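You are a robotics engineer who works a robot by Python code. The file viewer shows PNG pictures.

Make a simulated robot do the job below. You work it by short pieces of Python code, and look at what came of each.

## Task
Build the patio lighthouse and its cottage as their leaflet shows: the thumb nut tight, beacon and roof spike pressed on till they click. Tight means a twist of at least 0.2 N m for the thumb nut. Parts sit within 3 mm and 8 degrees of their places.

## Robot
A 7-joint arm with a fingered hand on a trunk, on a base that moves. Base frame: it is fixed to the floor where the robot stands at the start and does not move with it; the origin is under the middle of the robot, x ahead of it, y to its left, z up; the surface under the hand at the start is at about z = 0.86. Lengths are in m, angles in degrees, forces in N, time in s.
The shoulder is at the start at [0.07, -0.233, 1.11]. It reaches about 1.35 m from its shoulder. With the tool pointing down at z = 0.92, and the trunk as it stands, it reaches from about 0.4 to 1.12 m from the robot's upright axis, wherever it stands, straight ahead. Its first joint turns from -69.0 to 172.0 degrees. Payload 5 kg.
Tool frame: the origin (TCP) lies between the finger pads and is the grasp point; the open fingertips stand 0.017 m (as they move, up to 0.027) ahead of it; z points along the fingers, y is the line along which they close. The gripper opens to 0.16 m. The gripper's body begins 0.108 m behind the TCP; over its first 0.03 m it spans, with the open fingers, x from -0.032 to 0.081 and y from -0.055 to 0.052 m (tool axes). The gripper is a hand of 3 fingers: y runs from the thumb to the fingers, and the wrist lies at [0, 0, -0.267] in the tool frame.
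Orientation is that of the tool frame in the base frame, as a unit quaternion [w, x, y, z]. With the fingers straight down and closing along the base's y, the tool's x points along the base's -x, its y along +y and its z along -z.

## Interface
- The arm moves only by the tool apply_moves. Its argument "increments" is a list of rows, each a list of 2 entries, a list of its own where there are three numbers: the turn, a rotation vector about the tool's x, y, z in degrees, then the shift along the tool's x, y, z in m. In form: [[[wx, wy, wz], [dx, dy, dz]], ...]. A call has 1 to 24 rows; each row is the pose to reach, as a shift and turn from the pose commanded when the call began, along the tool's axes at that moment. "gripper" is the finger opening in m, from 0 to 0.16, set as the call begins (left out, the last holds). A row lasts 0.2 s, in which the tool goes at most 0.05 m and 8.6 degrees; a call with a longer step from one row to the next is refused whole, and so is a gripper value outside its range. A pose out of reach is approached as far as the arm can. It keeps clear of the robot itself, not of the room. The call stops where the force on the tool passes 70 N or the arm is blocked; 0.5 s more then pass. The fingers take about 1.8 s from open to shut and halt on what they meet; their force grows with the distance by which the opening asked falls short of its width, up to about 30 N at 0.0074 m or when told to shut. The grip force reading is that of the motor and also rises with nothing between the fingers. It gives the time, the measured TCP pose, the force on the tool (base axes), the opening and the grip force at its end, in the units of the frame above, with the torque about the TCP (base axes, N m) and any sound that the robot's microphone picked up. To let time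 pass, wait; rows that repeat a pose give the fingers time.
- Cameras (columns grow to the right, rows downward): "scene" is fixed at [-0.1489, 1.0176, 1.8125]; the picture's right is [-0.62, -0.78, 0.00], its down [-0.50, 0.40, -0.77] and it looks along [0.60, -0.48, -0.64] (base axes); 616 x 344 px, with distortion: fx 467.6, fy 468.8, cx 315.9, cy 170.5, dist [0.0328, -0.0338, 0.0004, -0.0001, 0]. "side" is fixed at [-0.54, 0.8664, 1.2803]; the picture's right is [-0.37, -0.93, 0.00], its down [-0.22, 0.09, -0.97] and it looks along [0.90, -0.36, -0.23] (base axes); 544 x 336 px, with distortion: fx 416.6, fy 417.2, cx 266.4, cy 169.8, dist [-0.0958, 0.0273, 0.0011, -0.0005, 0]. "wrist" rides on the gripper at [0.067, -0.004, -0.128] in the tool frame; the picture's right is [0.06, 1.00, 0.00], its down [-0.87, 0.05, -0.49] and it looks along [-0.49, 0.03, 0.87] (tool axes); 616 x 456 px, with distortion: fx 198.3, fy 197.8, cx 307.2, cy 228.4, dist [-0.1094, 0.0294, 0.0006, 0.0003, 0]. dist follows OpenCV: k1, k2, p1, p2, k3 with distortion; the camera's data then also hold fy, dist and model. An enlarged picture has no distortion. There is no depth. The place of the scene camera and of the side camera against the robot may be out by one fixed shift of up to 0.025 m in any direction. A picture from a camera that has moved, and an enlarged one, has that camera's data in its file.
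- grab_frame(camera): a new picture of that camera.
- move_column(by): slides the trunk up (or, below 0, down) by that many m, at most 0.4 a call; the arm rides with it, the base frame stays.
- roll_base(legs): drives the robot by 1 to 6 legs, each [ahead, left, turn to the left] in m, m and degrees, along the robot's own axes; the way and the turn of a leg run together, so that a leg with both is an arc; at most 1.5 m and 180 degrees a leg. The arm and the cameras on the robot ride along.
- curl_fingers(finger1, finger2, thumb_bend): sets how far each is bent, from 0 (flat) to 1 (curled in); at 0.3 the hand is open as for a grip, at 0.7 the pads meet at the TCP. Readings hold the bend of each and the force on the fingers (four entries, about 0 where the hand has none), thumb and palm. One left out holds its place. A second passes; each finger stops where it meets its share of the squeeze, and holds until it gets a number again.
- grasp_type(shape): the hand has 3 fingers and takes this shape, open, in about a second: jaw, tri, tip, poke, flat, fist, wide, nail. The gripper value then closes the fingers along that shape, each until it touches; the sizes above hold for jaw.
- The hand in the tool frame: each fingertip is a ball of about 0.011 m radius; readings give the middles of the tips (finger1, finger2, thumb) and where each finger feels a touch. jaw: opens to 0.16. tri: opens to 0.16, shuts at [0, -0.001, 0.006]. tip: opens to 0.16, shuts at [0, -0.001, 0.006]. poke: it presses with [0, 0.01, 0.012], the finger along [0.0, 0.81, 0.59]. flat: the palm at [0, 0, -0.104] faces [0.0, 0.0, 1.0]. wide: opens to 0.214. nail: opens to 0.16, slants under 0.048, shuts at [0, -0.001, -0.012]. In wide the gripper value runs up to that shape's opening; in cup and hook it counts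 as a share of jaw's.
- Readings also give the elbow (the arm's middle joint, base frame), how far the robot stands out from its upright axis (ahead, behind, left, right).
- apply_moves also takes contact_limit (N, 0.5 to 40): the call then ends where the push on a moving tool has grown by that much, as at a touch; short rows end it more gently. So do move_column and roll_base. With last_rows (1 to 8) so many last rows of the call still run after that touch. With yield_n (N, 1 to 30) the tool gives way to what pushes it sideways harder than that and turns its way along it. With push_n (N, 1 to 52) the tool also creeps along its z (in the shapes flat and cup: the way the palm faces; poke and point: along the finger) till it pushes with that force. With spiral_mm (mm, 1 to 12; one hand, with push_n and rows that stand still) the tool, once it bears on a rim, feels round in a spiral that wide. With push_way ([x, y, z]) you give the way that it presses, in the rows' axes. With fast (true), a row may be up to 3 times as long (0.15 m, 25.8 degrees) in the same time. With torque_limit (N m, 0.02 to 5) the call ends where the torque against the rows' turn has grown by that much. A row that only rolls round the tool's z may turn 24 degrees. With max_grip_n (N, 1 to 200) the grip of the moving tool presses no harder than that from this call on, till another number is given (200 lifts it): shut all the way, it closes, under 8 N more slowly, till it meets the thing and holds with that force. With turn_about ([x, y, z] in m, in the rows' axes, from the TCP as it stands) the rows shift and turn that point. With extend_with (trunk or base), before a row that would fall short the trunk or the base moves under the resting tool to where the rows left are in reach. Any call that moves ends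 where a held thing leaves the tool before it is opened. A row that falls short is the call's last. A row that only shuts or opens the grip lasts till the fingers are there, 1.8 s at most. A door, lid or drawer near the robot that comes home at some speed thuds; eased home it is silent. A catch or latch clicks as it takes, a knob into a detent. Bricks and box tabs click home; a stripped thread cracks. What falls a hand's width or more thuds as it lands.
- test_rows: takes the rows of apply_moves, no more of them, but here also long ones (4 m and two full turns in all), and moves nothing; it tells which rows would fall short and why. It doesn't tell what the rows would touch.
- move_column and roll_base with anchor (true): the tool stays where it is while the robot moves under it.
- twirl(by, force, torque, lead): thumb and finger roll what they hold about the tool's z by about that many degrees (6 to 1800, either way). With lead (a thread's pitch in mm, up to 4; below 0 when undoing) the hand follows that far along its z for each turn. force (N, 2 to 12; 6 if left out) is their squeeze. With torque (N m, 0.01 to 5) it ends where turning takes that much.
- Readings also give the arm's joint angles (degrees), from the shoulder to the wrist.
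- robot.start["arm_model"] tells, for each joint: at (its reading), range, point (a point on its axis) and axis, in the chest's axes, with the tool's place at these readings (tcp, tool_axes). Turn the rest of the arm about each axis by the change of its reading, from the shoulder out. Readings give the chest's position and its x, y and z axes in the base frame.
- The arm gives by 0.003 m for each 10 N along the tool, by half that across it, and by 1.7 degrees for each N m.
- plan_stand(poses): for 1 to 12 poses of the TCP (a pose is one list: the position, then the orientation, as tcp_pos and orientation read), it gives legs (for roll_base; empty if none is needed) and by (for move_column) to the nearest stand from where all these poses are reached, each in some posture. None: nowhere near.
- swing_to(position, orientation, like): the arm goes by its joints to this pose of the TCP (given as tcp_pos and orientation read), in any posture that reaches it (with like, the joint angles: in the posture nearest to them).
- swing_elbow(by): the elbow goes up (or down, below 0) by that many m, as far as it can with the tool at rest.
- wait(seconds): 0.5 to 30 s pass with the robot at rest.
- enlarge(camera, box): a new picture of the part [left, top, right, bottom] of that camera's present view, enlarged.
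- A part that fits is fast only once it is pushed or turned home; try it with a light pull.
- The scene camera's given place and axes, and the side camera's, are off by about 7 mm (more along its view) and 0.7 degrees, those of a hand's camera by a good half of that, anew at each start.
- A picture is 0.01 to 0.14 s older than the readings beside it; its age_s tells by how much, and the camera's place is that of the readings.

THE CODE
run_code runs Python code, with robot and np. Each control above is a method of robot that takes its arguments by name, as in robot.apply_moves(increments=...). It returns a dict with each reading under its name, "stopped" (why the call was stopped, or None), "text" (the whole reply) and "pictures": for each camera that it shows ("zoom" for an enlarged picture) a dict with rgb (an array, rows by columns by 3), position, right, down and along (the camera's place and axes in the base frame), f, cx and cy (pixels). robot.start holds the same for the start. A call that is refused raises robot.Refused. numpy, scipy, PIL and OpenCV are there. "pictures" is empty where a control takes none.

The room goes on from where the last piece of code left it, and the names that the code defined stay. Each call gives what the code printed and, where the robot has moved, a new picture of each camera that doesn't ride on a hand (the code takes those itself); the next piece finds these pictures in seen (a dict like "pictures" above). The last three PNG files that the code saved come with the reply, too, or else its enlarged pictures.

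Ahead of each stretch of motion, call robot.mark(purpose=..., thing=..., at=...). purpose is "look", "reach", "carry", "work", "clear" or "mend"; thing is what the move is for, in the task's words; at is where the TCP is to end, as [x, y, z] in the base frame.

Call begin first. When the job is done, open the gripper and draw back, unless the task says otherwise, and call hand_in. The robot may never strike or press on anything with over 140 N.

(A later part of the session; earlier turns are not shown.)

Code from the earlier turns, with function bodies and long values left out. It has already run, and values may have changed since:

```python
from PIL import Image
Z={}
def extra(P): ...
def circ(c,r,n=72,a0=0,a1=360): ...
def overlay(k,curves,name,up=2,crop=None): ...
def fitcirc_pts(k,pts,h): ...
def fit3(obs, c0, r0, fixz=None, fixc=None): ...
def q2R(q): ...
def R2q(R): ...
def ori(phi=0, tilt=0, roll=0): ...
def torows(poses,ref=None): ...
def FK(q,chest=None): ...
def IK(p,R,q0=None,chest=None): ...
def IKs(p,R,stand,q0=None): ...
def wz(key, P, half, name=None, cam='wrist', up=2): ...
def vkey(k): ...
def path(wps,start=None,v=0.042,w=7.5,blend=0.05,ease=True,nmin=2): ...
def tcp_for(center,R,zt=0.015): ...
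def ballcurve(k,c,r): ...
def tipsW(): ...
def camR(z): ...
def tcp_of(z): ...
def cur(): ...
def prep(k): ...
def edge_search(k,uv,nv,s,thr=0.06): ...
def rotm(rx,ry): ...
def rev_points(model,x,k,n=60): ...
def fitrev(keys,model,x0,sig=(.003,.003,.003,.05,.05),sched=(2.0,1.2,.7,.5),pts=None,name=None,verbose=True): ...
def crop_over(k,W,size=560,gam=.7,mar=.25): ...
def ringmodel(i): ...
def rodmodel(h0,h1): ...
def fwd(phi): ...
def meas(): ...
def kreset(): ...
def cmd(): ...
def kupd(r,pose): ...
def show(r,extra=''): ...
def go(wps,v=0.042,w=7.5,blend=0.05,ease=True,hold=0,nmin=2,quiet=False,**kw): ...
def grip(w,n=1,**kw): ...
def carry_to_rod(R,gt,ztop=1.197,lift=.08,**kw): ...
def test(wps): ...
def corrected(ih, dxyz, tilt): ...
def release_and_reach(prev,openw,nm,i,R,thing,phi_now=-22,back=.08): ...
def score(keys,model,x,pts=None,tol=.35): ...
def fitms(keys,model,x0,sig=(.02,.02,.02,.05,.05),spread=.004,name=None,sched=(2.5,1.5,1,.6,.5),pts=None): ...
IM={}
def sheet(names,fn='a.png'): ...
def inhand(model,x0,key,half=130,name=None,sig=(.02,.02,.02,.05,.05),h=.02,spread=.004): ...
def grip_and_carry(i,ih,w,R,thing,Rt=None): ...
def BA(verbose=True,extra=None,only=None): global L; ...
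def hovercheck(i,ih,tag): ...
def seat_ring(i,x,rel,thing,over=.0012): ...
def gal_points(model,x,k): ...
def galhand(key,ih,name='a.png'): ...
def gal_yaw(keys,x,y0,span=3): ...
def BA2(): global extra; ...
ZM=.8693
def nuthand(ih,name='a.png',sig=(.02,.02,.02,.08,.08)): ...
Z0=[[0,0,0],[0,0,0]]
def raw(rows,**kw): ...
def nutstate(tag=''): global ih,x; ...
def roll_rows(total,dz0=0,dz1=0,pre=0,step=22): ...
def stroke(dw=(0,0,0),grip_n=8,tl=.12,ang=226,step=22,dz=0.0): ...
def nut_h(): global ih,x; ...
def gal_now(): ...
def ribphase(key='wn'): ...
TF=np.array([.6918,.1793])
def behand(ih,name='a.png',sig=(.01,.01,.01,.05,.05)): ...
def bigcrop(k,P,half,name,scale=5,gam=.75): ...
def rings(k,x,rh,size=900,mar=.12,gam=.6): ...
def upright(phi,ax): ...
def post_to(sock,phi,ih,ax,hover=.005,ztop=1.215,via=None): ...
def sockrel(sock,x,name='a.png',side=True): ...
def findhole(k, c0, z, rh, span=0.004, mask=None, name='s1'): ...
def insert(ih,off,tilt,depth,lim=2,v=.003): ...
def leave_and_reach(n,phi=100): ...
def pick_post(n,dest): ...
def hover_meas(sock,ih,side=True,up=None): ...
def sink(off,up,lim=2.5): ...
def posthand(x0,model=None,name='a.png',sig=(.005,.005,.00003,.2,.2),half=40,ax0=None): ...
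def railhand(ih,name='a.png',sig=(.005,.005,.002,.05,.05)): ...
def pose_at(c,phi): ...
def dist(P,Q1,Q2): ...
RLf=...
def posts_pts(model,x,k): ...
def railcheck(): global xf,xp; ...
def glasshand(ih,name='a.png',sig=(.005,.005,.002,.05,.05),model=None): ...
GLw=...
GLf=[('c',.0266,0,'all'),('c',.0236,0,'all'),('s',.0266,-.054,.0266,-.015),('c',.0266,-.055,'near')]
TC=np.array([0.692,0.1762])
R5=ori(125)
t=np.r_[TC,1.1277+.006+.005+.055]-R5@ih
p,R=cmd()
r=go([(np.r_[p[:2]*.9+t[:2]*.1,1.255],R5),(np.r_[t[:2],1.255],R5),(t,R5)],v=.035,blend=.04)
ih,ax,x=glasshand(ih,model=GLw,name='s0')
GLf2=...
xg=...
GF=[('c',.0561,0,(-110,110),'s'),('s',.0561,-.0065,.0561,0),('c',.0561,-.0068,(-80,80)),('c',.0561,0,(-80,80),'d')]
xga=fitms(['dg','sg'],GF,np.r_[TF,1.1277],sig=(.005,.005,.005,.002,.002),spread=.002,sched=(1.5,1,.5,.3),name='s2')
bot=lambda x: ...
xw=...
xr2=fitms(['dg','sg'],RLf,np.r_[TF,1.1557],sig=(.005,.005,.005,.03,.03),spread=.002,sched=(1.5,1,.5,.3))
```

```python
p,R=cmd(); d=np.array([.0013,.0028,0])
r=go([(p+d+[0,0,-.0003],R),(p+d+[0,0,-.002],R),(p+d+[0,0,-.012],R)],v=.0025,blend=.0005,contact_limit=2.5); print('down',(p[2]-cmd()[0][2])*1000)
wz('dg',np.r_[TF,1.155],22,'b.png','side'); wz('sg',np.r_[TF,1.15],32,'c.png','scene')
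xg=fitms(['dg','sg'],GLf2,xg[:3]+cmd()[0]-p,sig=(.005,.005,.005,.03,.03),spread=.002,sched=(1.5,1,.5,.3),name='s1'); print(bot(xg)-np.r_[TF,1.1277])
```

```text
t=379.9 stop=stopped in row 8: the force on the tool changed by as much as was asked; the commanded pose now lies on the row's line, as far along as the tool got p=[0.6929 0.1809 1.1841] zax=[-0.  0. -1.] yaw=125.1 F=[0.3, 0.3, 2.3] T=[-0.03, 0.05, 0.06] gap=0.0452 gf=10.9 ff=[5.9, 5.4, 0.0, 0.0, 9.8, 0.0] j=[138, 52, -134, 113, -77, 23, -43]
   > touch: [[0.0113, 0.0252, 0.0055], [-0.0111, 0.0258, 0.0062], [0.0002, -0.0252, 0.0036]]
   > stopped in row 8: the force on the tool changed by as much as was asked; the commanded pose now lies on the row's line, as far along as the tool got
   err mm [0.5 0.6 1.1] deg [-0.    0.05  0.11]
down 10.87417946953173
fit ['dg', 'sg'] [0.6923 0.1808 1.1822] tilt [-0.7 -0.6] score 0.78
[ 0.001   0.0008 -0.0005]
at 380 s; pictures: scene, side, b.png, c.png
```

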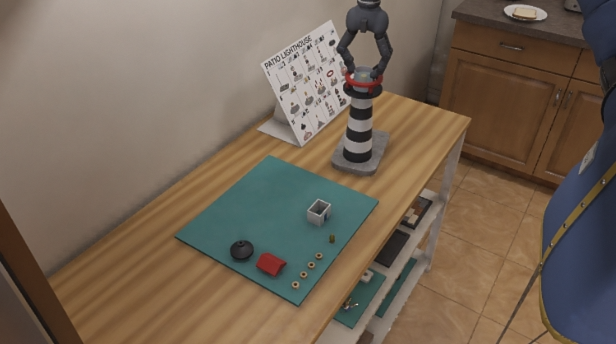

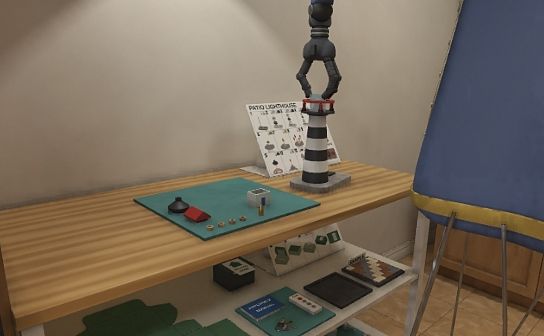

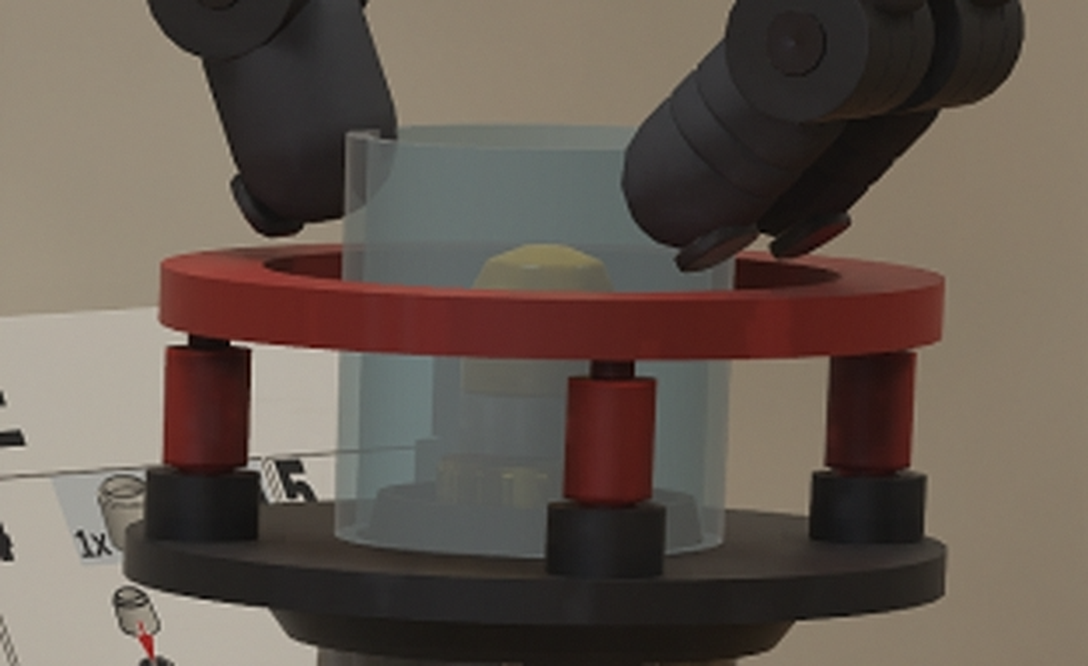

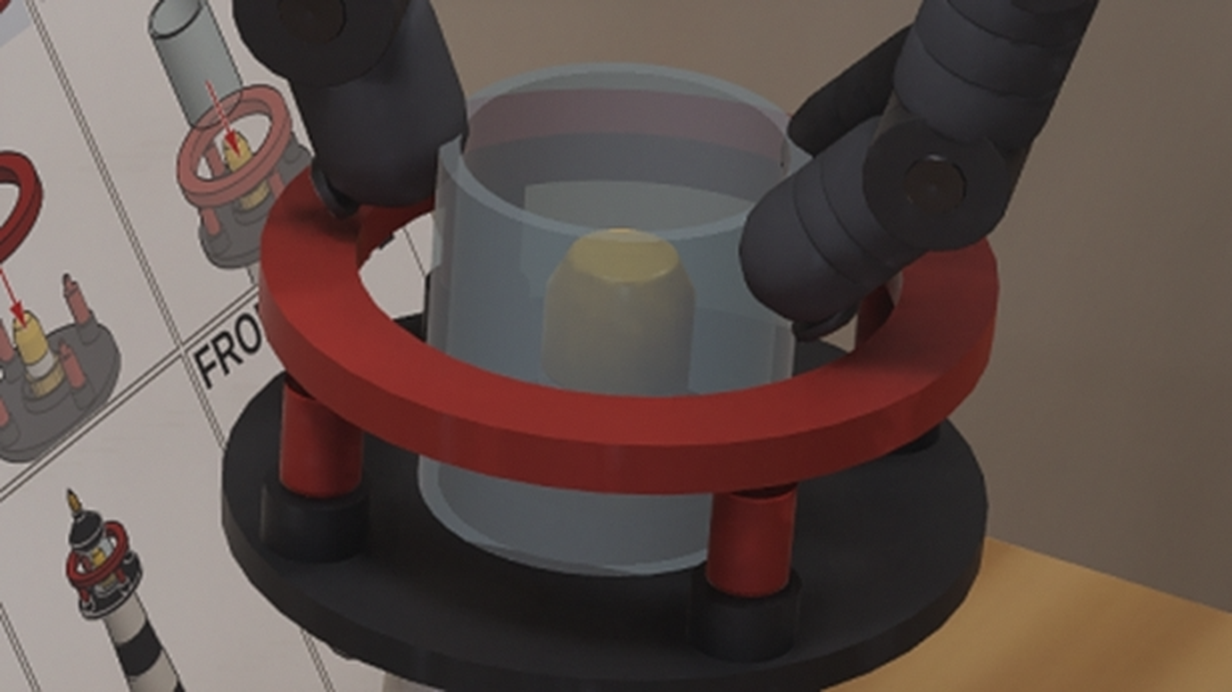

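```python
wz('sk',[0.5785,0.6767,0.888],22,None,'scene')
KM=[('c',.0089,.039,'all'),('c',.0034,.039,'all'),('s',.0089,.0315,.0089,.039),('c',.0296,.0155,(-100,100)),('s',.0296,.008,.0296,.0155),('s',.0296,.0155,.0089,.031),('c',.0296,.008,(-90,20))]
xk=fitms(['dk','sk'],KM,np.array([0.5785,0.6767,ZM]),sig=(.005,.005,.002,.001,.001),spread=.002,sched=(1.5,1,.5,.3))
Image.fromarray(np.hstack([rings(k,xk,[(.0089,.039),(.0034,.039),(.0089,.031),(.0296,.0155),(.0296,.008),(.020,0)],size=700) for k in ['dk','sk']])).save('a.png')
p,R=cmd(); robot.mark(purpose='clear',thing='lantern glass',at=[float(a) for a in p+[0,0,.04]])
r=go([(p+[0,0,.0015],R)],gripper=.056,hold=1)
print(r['fingertips'])
```

```text
fit ['dk', 'sk'] [0.5781 0.6768 0.8692] tilt [ 0. -0.] score 0.92
t=381.2 stop=None p=[0.6937 0.1796 1.1853] zax=[ 0.001  0.001 -1.   ] yaw=125.0 F=[-0.1, 0.2, 0.3] T=[-0.01, -0.02, 0.0] gap=0.0561 gf=0.1 ff=[0.0, 0.0, 0.0, 0.1, 0.1, 0.0] j=[138, 53, -134, 113, -77, 23, -43]
   err mm [ 0.4 -0.7 -0.1] deg [ 0.03 -0.05 -0.05]
[[0.015, 0.0383, 0.0056], [-0.014, 0.038, 0.006], [-0.0002, -0.0384, 0.0046]]
at 381 s; pictures: scene, side, a.png
```

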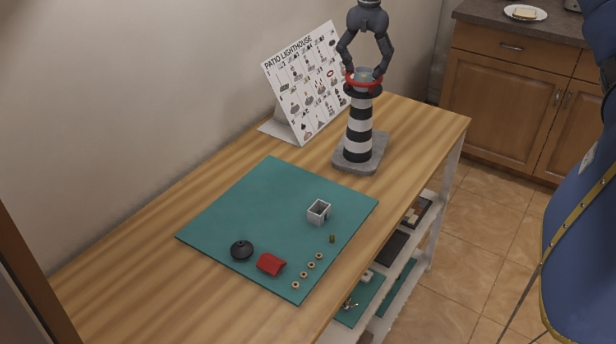

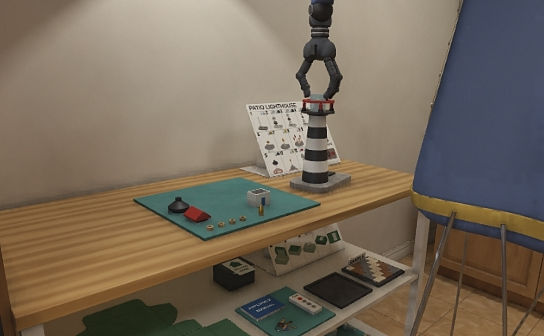

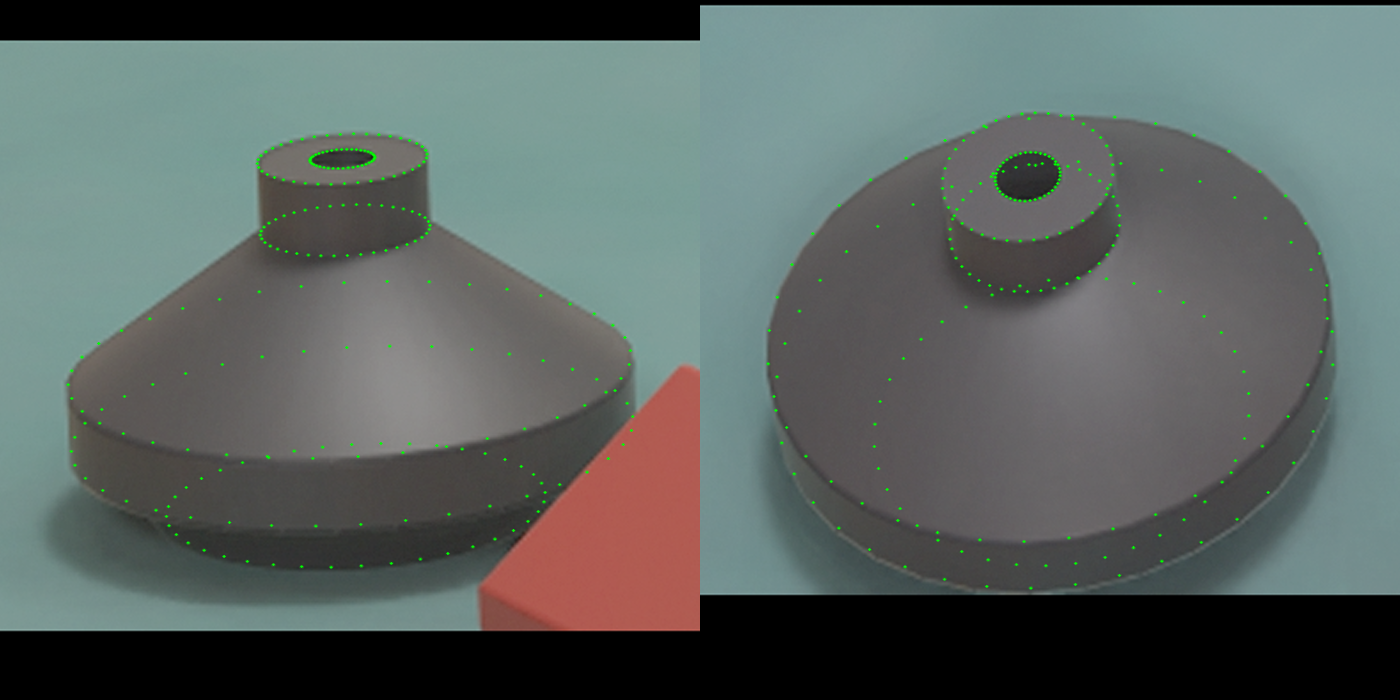

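```python
Rk=ori(170); WK=np.array([.0013,.0021,.0187]); t=xk[:3]+[.002,-.001,0]-Rk@WK
robot.mark(purpose='reach',thing='black roof',at=[float(a) for a in t]); p,R=cmd()
r=go([(p+[0,0,.04],R),(np.r_[p[:2]*.55+t[:2]*.45,1.215],ori(148)),(t+[0,0,.10],Rk),(t+[0,0,.028],Rk)],blend=.06,gripper=.066)
KW=[('c',.0089,.039,'all'),('c',.0034,.039,'all'),('c',.0298,.0152,(125,215)),('c',.0298,.0073,(-55,60)),('c',.0298,.0152,(-55,60))]
def roofhand(ih,name='a.png',sig=(.005,.005,.002,.05,.05)):
    p,R=cur(); wz('wk',p+R@ih+[0,0,.02],80,None); x=fitms(['wk'],KW,p+R@ih,sig=sig,spread=.002,sched=(1.5,1,.5,.3),name=name); ih=R.T@(x[:3]-p); ax=R.T@rotm(*x[3:])[:,2]
    print('roof bottom in tool',ih,'axis in tool',ax); return ih,ax,x
ih,ax,x=roofhand(WK+[0,0,.028],sig=(.005,.005,.001,.002,.002))
wz('dt',np.r_[TF,1.155],24,'b.png','side');
```

```text
t=385.4 stop=None p=[0.5787 0.6797 0.916 ] zax=[-0.006 -0.001 -1.   ] yaw=169.8 F=[-0.2, -0.5, 0.1] T=[0.0, 0.03, -0.04] gap=0.0662 gf=0.1 ff=[0.0, 0.0, 0.0, 0.1, 0.0, 0.0] j=[105, 4, -127, 82, -56, 20, -60]
   err mm [-0.4  1.2  0.1] deg [-0.04  0.15 -0.11]
fit ['wk'] [0.5814 0.6761 0.8693] tilt [ 0.2 -0. ] score 0.99
roof bottom in tool [0.0027 0.0028 0.0468] axis in tool [-0.0044  0.0059 -1.    ]
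at 385 s; pictures: scene, side, a.png, b.png
```

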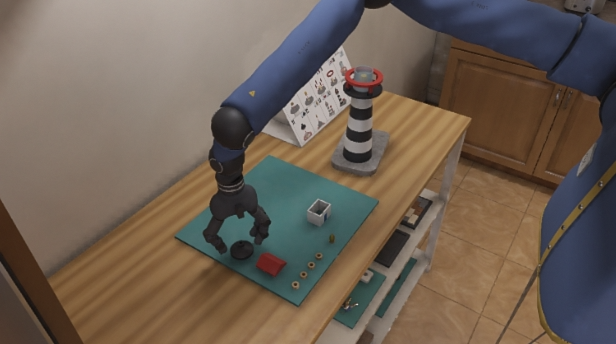

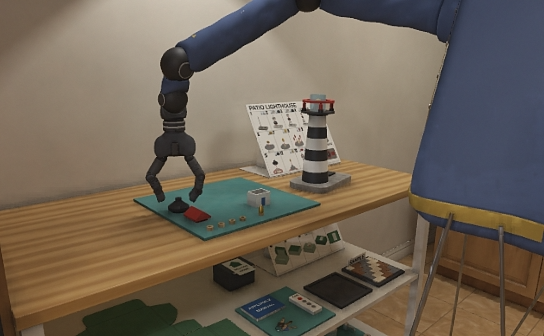

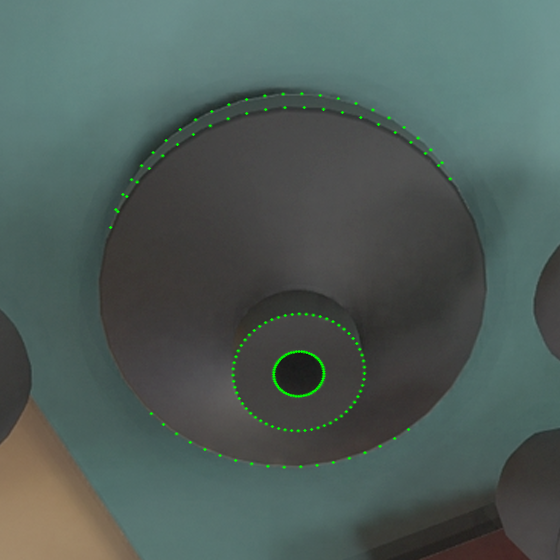

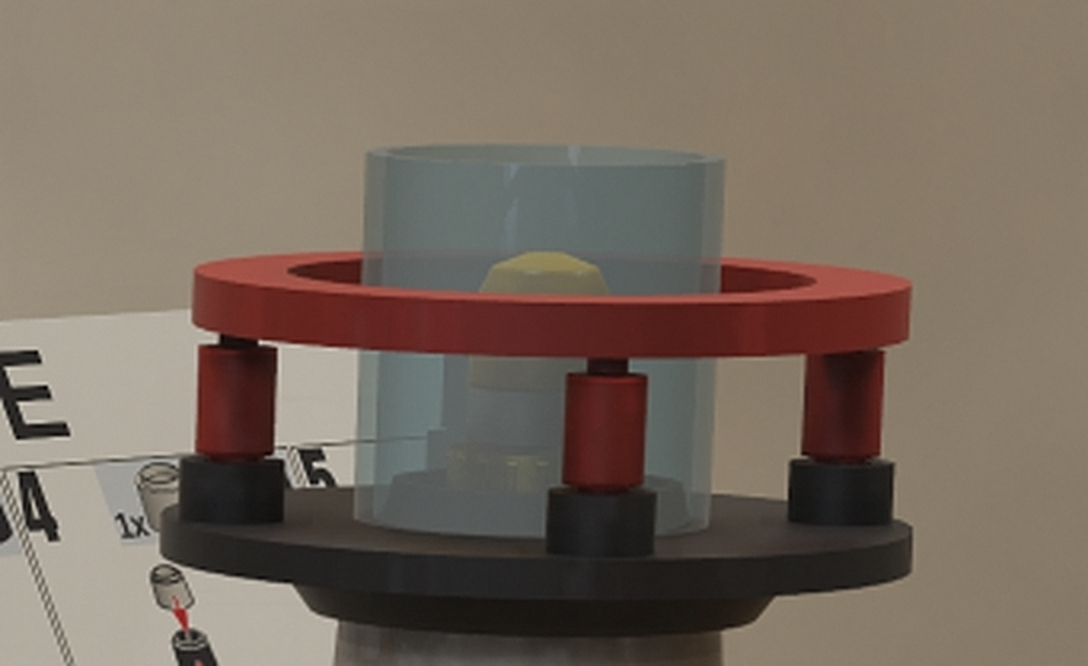

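```python
pc,Rc=cmd(); R2=ori(170,0,.8); pg=pc+Rc@ih-R2@WK
r=go([(np.r_[pg[:2],pg[2]+.012],R2),(pg+[0,0,.002],R2)],v=.01,blend=.005,gripper=.062)
r=go([(pg+[0,0,-.003],R2)],v=.002,contact_limit=3,ease=False)
ih,ax,x=roofhand(WK,name=None,sig=(.005,.005,.001,.002,.002))
r=raw([Z0]*3,gripper=0.0495,push_n=5); print(r['fingertips'])
ih,ax,x=roofhand(ih)
wz('dk',x[:3]+[0,0,.018],18,'b.png','side');
```

```text
t=387.3 stop=None p=[0.5805 0.679  0.8902] zax=[ 0.001 -0.005 -1.   ] yaw=169.8 F=[-1.3, -1.3, 0.6] T=[0.0, 0.04, -0.01] gap=0.0614 gf=0.1 ff=[0.1, 0.1, 0.0, 0.0, 0.0, 0.1] j=[104, 3, -128, 81, -55, 18, -60]
   err mm [0.3 0.2 0.2] deg [ 0.16 -0.06 -0.06]
t=388.5 stop=stopped in row 3: the force on the tool changed by as much as was asked; the commanded pose now lies on the row's line, as far along as the tool got p=[0.5808 0.678  0.8881] zax=[-0.005 -0.011 -1.   ] yaw=169.9 F=[-0.7, -0.3, 0.5] T=[0.09, 0.01, 0.03] gap=0.0617 gf=0.2 ff=[0.0, 0.1, 0.1, 0.0, 1.4, 0.0] j=[102, 4, -126, 80, -58, 18, -62]
   > touch: [-, -, [0.0027, -0.0471, 0.0181]]
   > stopped in row 3: the force on the tool changed by as much as was asked; the commanded pose now lies on the row's line, as far along as the tool got
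   err mm [ 0.9 -0.6  3.3] deg [ 0.17  0.17 -0.14]
fit ['wk'] [0.5825 0.6747 0.8693] tilt [ 0.  -0.1] score 0.97
roof bottom in tool [0.0004 0.0019 0.0184] axis in tool [-0.0051  0.0112 -0.9999]
t=390.4 stop=None p=[0.5812 0.6775 0.8874] zax=[-0.005 -0.009 -1.   ] yaw=169.8 F=[-0.77, -0.41, 5.33] T=[0.13, -0.05, -0.05] gap=0.0521 gf=10.9 ff=[4.8, 5.8, 0.0, 0.1, 14.5, 0.0] j=[102, 4, -126, 80, -57, 18, -62]
   > touch: [[0.0132, 0.0283, 0.0059], [-0.011, 0.0294, 0.0053], [-0.0003, -0.0327, 0.0077]]
[[0.0145, 0.0359, 0.0064], [-0.015, 0.0365, 0.0065], [-0.0002, -0.0375, 0.0043]]
fit ['wk'] [0.5831 0.675  0.8694] tilt [ 0.5 -0.3] score 0.94
roof bottom in tool [0.0005 0.0016 0.0178] axis in tool [-0.0073  0.0183 -0.9998]
at 390 s; pictures: scene, side, a.png, b.png
```

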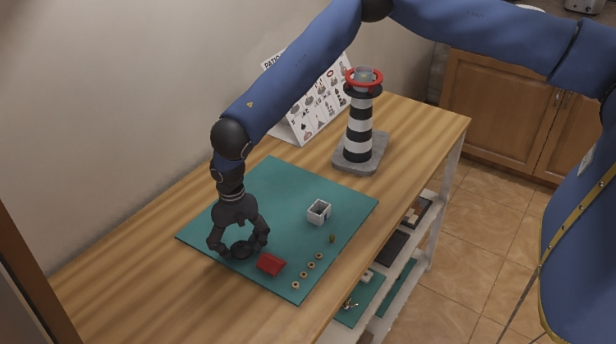

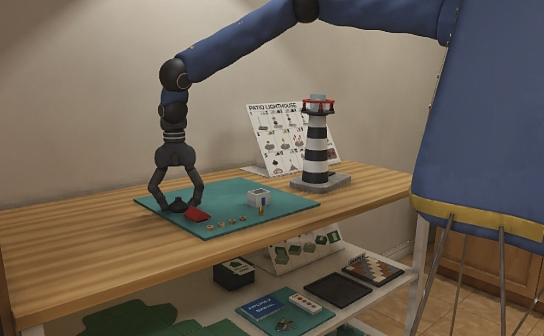

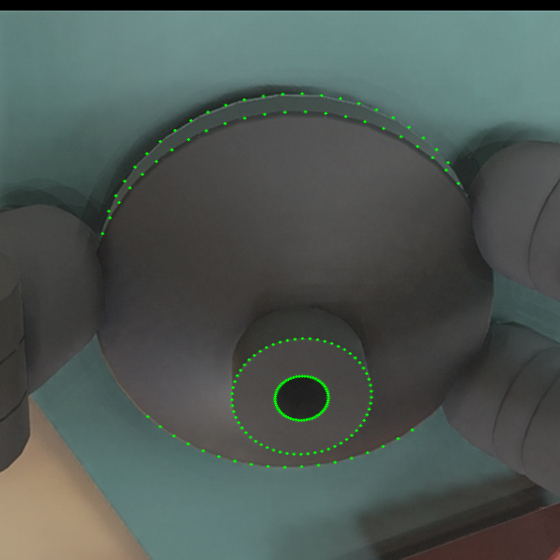

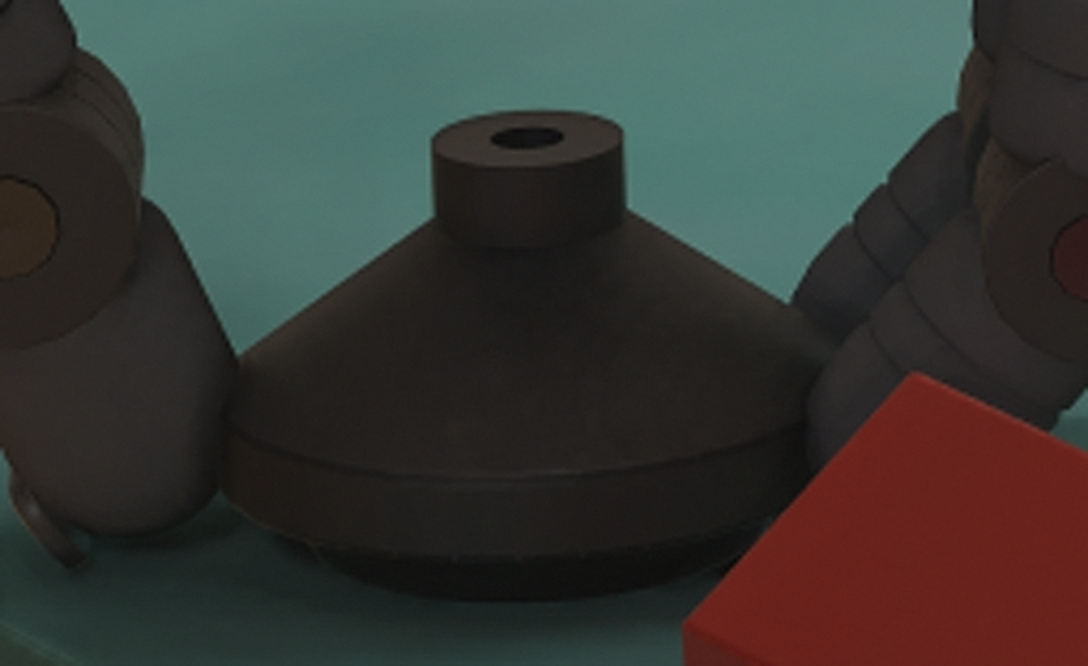

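```python
p,R=cmd()
robot.mark(purpose='carry',thing='black roof',at=[float(TC[0]),float(TC[1]),1.193])
r=go([(p+[0,0,.03],R)],v=.01); print(r['fingertips'])
ih,ax,x=roofhand(ih)
wz('dk',x[:3]+[0,0,.018],20,'b.png','side');
```

```text
t=392.1 stop=None p=[0.5802 0.6782 0.9152] zax=[-0.005 -0.013 -1.   ] yaw=169.8 F=[0.2, 0.1, -0.5] T=[0.0, -0.01, 0.01] gap=0.0517 gf=10.1 ff=[4.8, 5.3, 0.1, 0.1, 9.8, 0.0] j=[104, 4, -125, 81, -59, 19, -62]
   > touch: [[0.0131, 0.0282, 0.0063], [-0.0104, 0.0293, 0.0057], [-0.0014, -0.0278, 0.0051]]
   err mm [-0.5  0.4 -1.2] deg [-0.11  0.01 -0.01]
[[0.0145, 0.0359, 0.0064], [-0.015, 0.0365, 0.0065], [-0.0002, -0.0375, 0.0043]]
fit ['wk'] [0.5809 0.6758 0.8975] tilt [0.4 0.1] score 0.91
roof bottom in tool [0.0004 0.0015 0.018 ] axis in tool [-0.0001  0.0189 -0.9998]
at 392 s; pictures: scene, side, a.png, b.png
```

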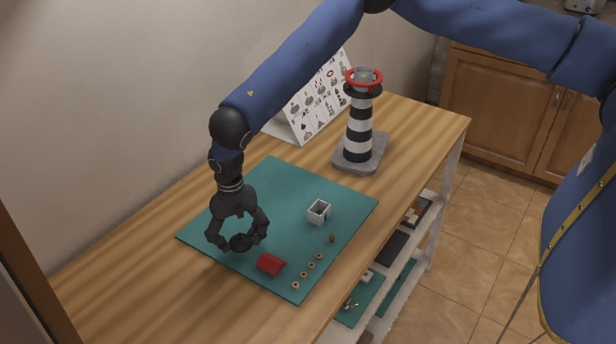

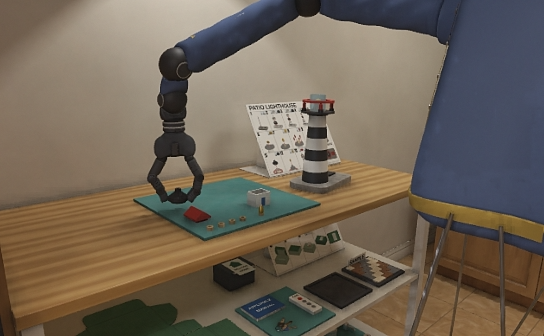

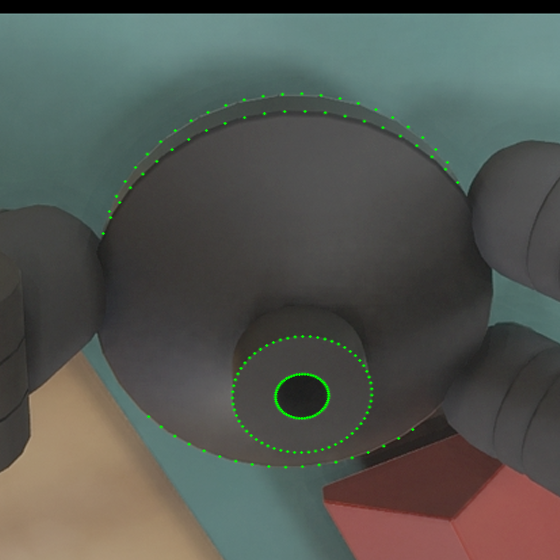

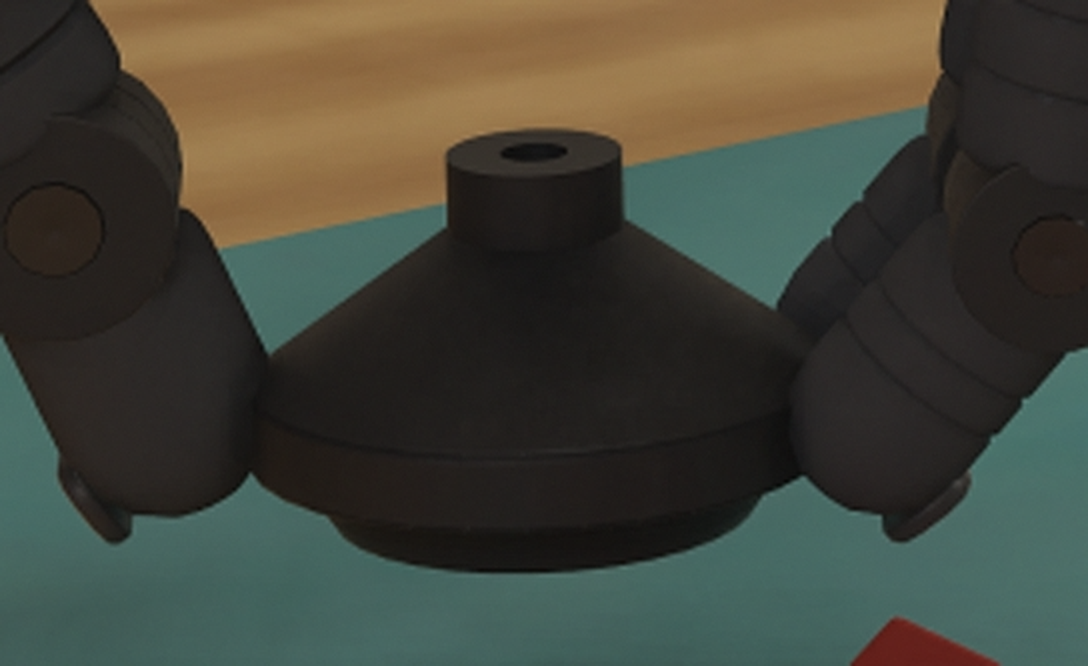

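```python
ZG=1.1825; TC=np.array([0.6935,0.1768]); R5=upright(150,ax); t=np.r_[TC,ZG+.005]-R5@ih; p,R=cmd()
r=go([(np.r_[p[:2]*.6+t[:2]*.4,1.19],ori(160,0,.9)),(np.r_[t[:2],1.25],R5),(t,R5)],v=.04,blend=.05)
ih,ax,x=roofhand(ih,name='s0'); Image.fromarray(Z['wk']['rgb']).resize((1232,912),Image.LANCZOS).save('a.png')
wz('dk',np.r_[TF,1.19],22,'b.png','side'); wz('sk',np.r_[TF,1.19],28,'c.png','scene');
```

```text
t=396.6 stop=None p=[0.6938 0.1798 1.2058] zax=[-0.005 -0.017 -1.   ] yaw=150.3 F=[1.2, 0.3, 0.6] T=[-0.03, 0.01, -0.02] gap=0.0523 gf=10.8 ff=[5.3, 4.8, 0.1, 0.1, 9.6, 0.0] j=[141, 50, -137, 112, -76, 26, -68]
   > touch: [[0.0132, 0.0284, 0.0064], [-0.0113, 0.0289, 0.0054], [-0.0012, -0.0282, 0.0053]]
   err mm [-0.2  1.   0.2] deg [-0.   -0.11  0.16]
fit ['wk'] [0.6941 0.1775 1.1875] tilt [-0.1 -0.4] score 0.92
roof bottom in tool [0.0004 0.0012 0.0181] axis in tool [-0.0024  0.0183 -0.9998]
at 397 s; pictures: scene, side, a.png, b.png, c.png
```

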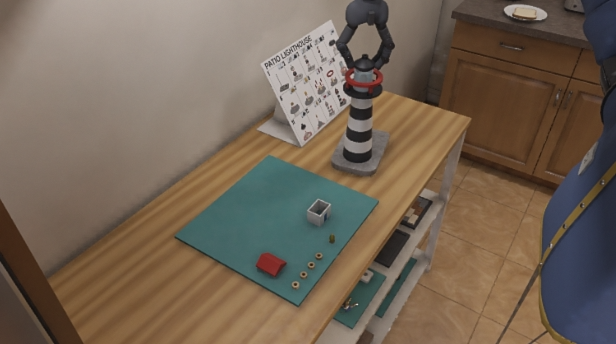

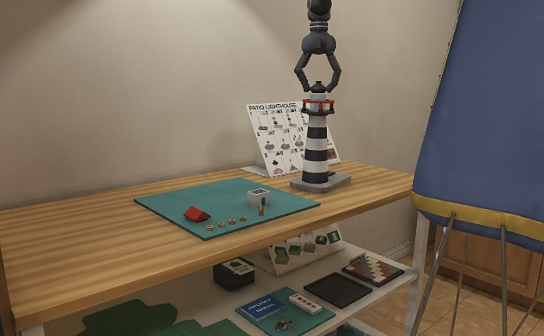

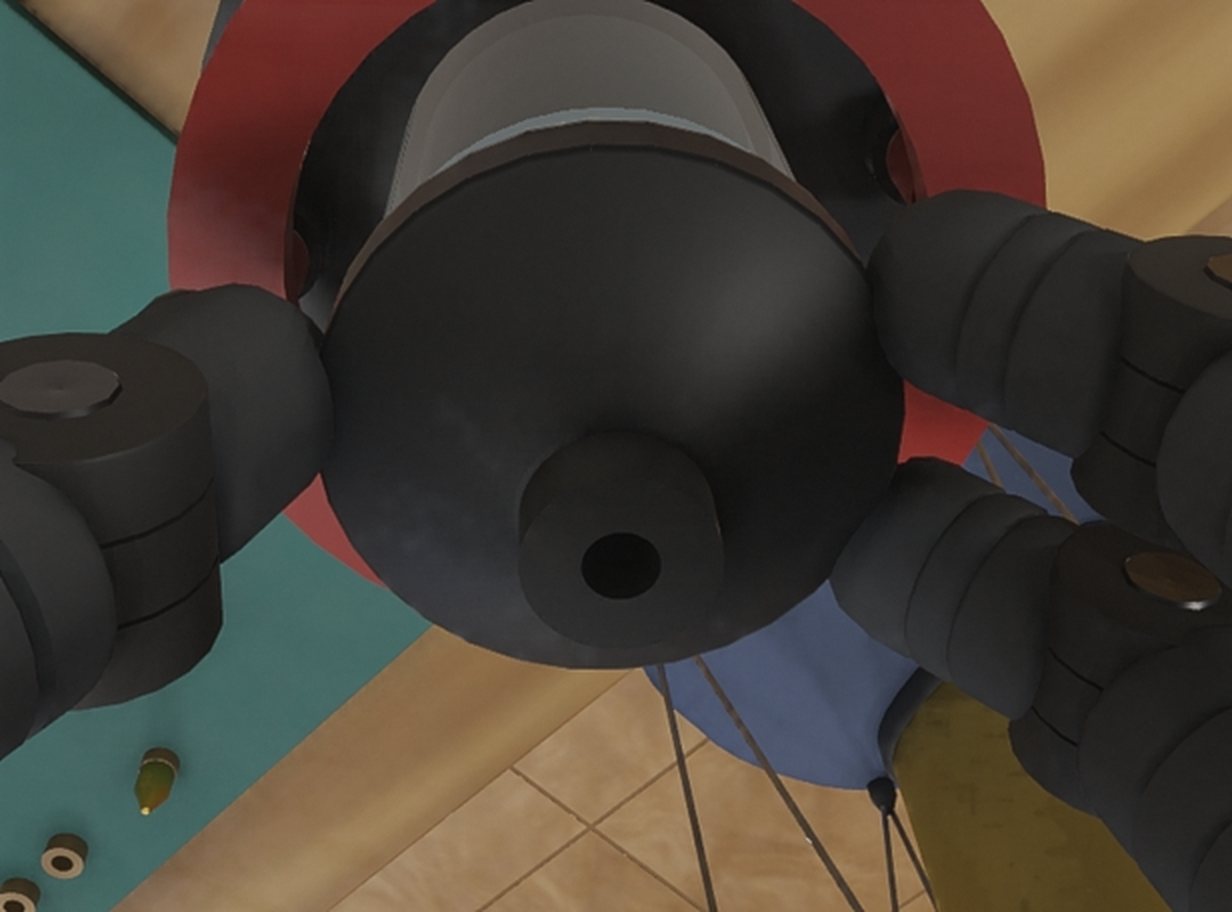

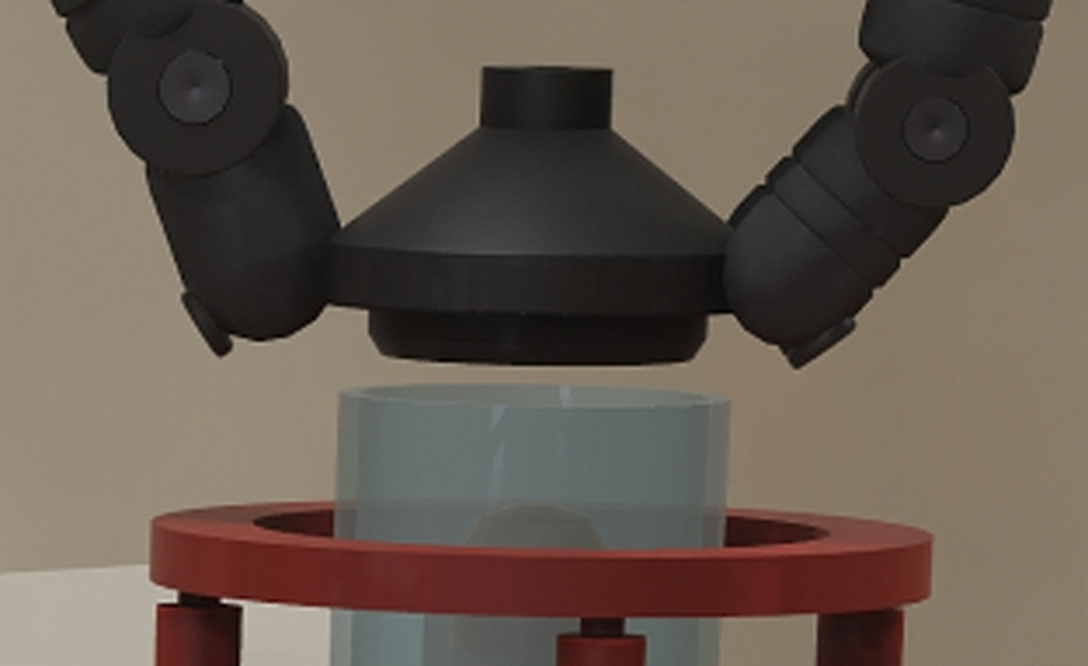

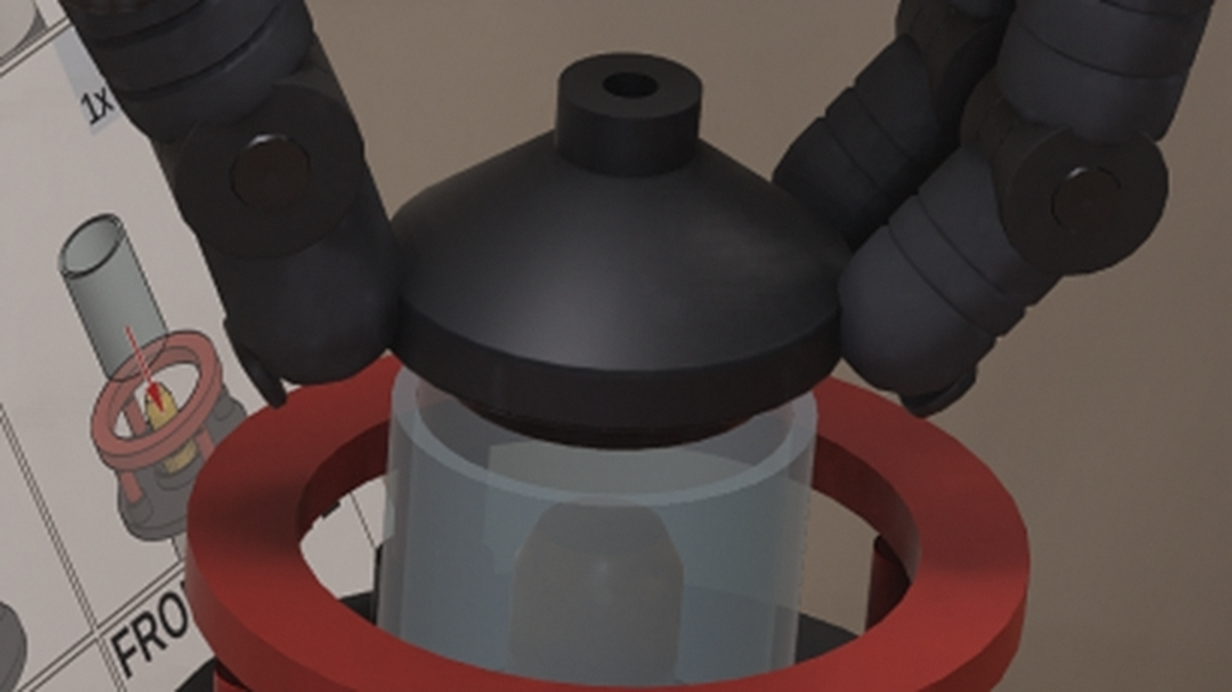

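```python
KF_=[('c',.0089,.039,'all','s'),('c',.0034,.039,'all','s'),('s',.0089,.0315,.0089,.039),('c',.0298,.0152,(-60,60)),('s',.0298,.0152,.0089,.031),('c',.0298,.0073,(-60,60)),('s',.023,.0025,.023,.007,'d'),('c',.0213,0,(-50,50))]
xk=fitms(['dk','sk'],KF_,x[:3]+[-.001,.002,0],sig=(.005,.005,.005,.03,.03),spread=.002,sched=(1.5,1,.5,.3),name='s1')
GT=[('c',.0266,0,(-100,100)),('c',.0236,0,(-100,100),'s'),('c',.0266,0,(110,250),'d'),('s',.0266,-.014,.0266,0)]
xg=fitms(['dk','sk'],GT,np.r_[TF,ZG],sig=(.005,.005,.005,.002,.002),spread=.002,sched=(1.5,1,.5,.3),name='s2')
print('fixed: roof - glass',((xk[:3]-xg[:3])*1000).round(1)); Image.fromarray(np.vstack([IM['s1'],IM['s2']])).save('a.png')
xw=fitms(['wk'],[('c',.0266,0,(-30,30)),('s',.0266,-.05,.0266,-.01)],np.r_[x[:3]-xk[:3]+xg[:3]],sig=(.003,.003,.00003,.0001,.0001),spread=.001,sched=(1,.5,.3),name='s3')
print('wrist',((x[:3]-xw[:3])*1000).round(1))
```

```text
fit ['dk', 'sk'] [0.6923 0.1802 1.1869] tilt [0.2 0.2] score 0.96
fit ['dk', 'sk'] [0.6929 0.18   1.1816] tilt [ 0.  -0.1] score 0.84
fixed: roof - glass [-0.7  0.2  5.2]
fit ['wk'] [0.6947 0.1772 1.1822] tilt [-0. -0.] score 0.91
wrist [-0.6  0.3  5.2]
at 397 s; pictures: a.png
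```

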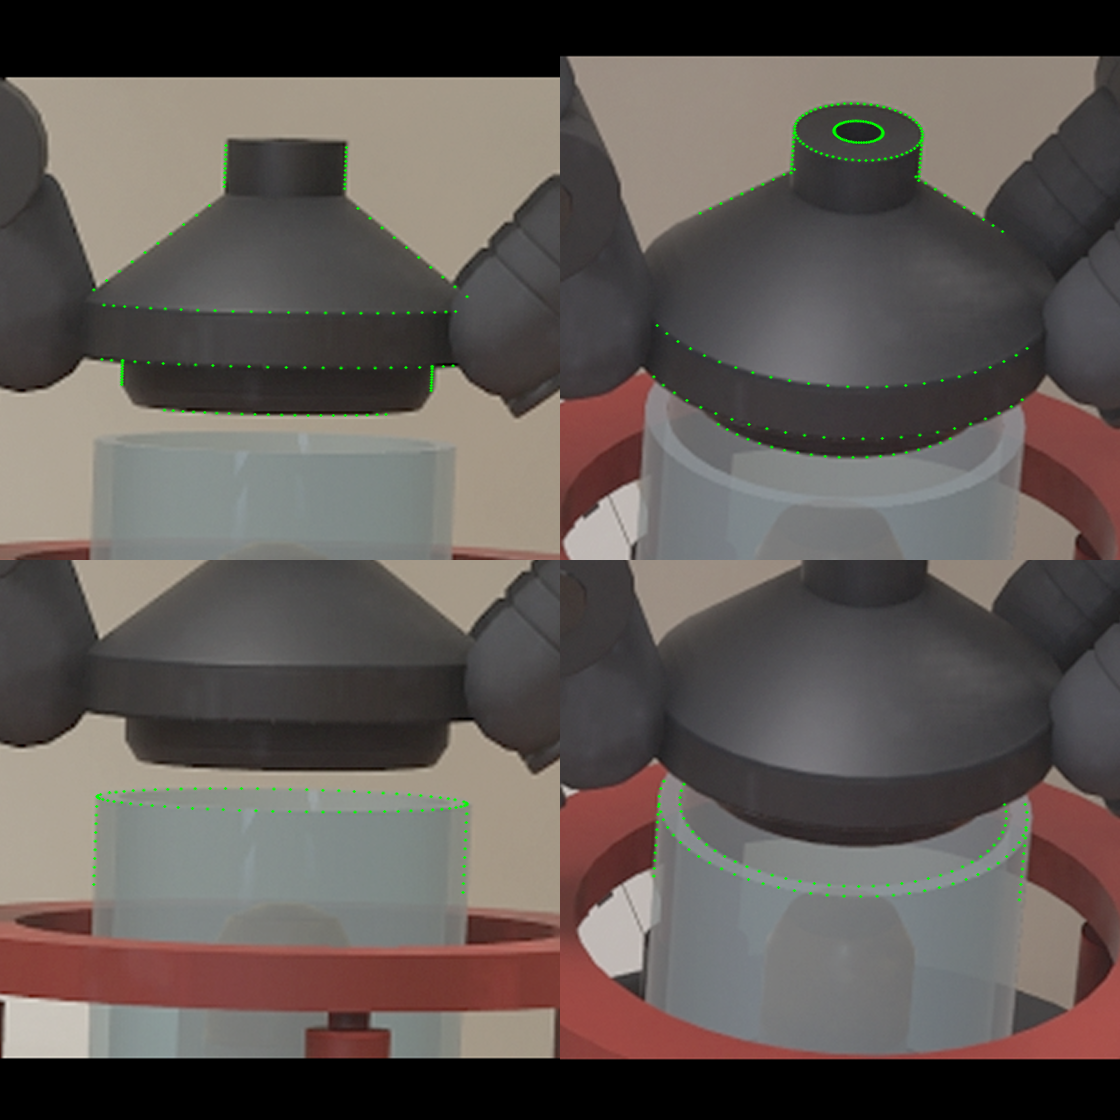

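```python
p,R=cmd(); d=np.array([.0005,-.0003,0])
r=go([(p+d+[0,0,-.002],R),(p+d+[0,0,-.014],R)],v=.003,blend=.0005,contact_limit=2.5); print('down',(p[2]-cmd()[0][2])*1000)
wz('dk',np.r_[TF,1.18],24,'b.png','side'); wz('sk',np.r_[TF,1.18],30,None,'scene')
xk=fitms(['dk','sk'],KF_[:-2],xk[:3]+cmd()[0]-p,sig=(.005,.005,.005,.03,.03),spread=.002,sched=(1.5,1,.5,.3),name='s1'); print(xk[:3]-xg[:3])
wz('dsp',[0.467,0.4699,0.885],10,'a.png','side'); wz('ssp',[0.467,0.4699,0.885],12,'c.png','scene');
```

```text
t=398.7 stop=stopped in row 7: the force on the tool changed by as much as was asked; the commanded pose now lies on the row's line, as far along as the tool got p=[0.6939 0.1792 1.1926] zax=[-0.006 -0.017 -1.   ] yaw=150.4 F=[0.2, -0.2, 0.2] T=[0.03, -0.01, -0.05] gap=0.0524 gf=10.0 ff=[5.3, 5.3, 0.0, 0.0, 10.2, 0.0] j=[140, 51, -137, 112, -76, 25, -68]
   > touch: [[0.0129, 0.0283, 0.0059], [-0.0109, 0.0296, 0.0064], [-0.0009, -0.0272, 0.0044]]
   > stopped in row 7: the force on the tool changed by as much as was asked; the commanded pose now lies on the row's line, as far along as the tool got
   err mm [-0.5 -0.   0.9] deg [-0.01 -0.11  0.23]
down 13.069302785616799
fit ['dk', 'sk'] [0.6932 0.1797 1.1747] tilt [-0.1  0.1] score 0.94
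[ 0.0003 -0.0002 -0.0069]
at 399 s; pictures: scene, side, b.png, a.png, c.png
```

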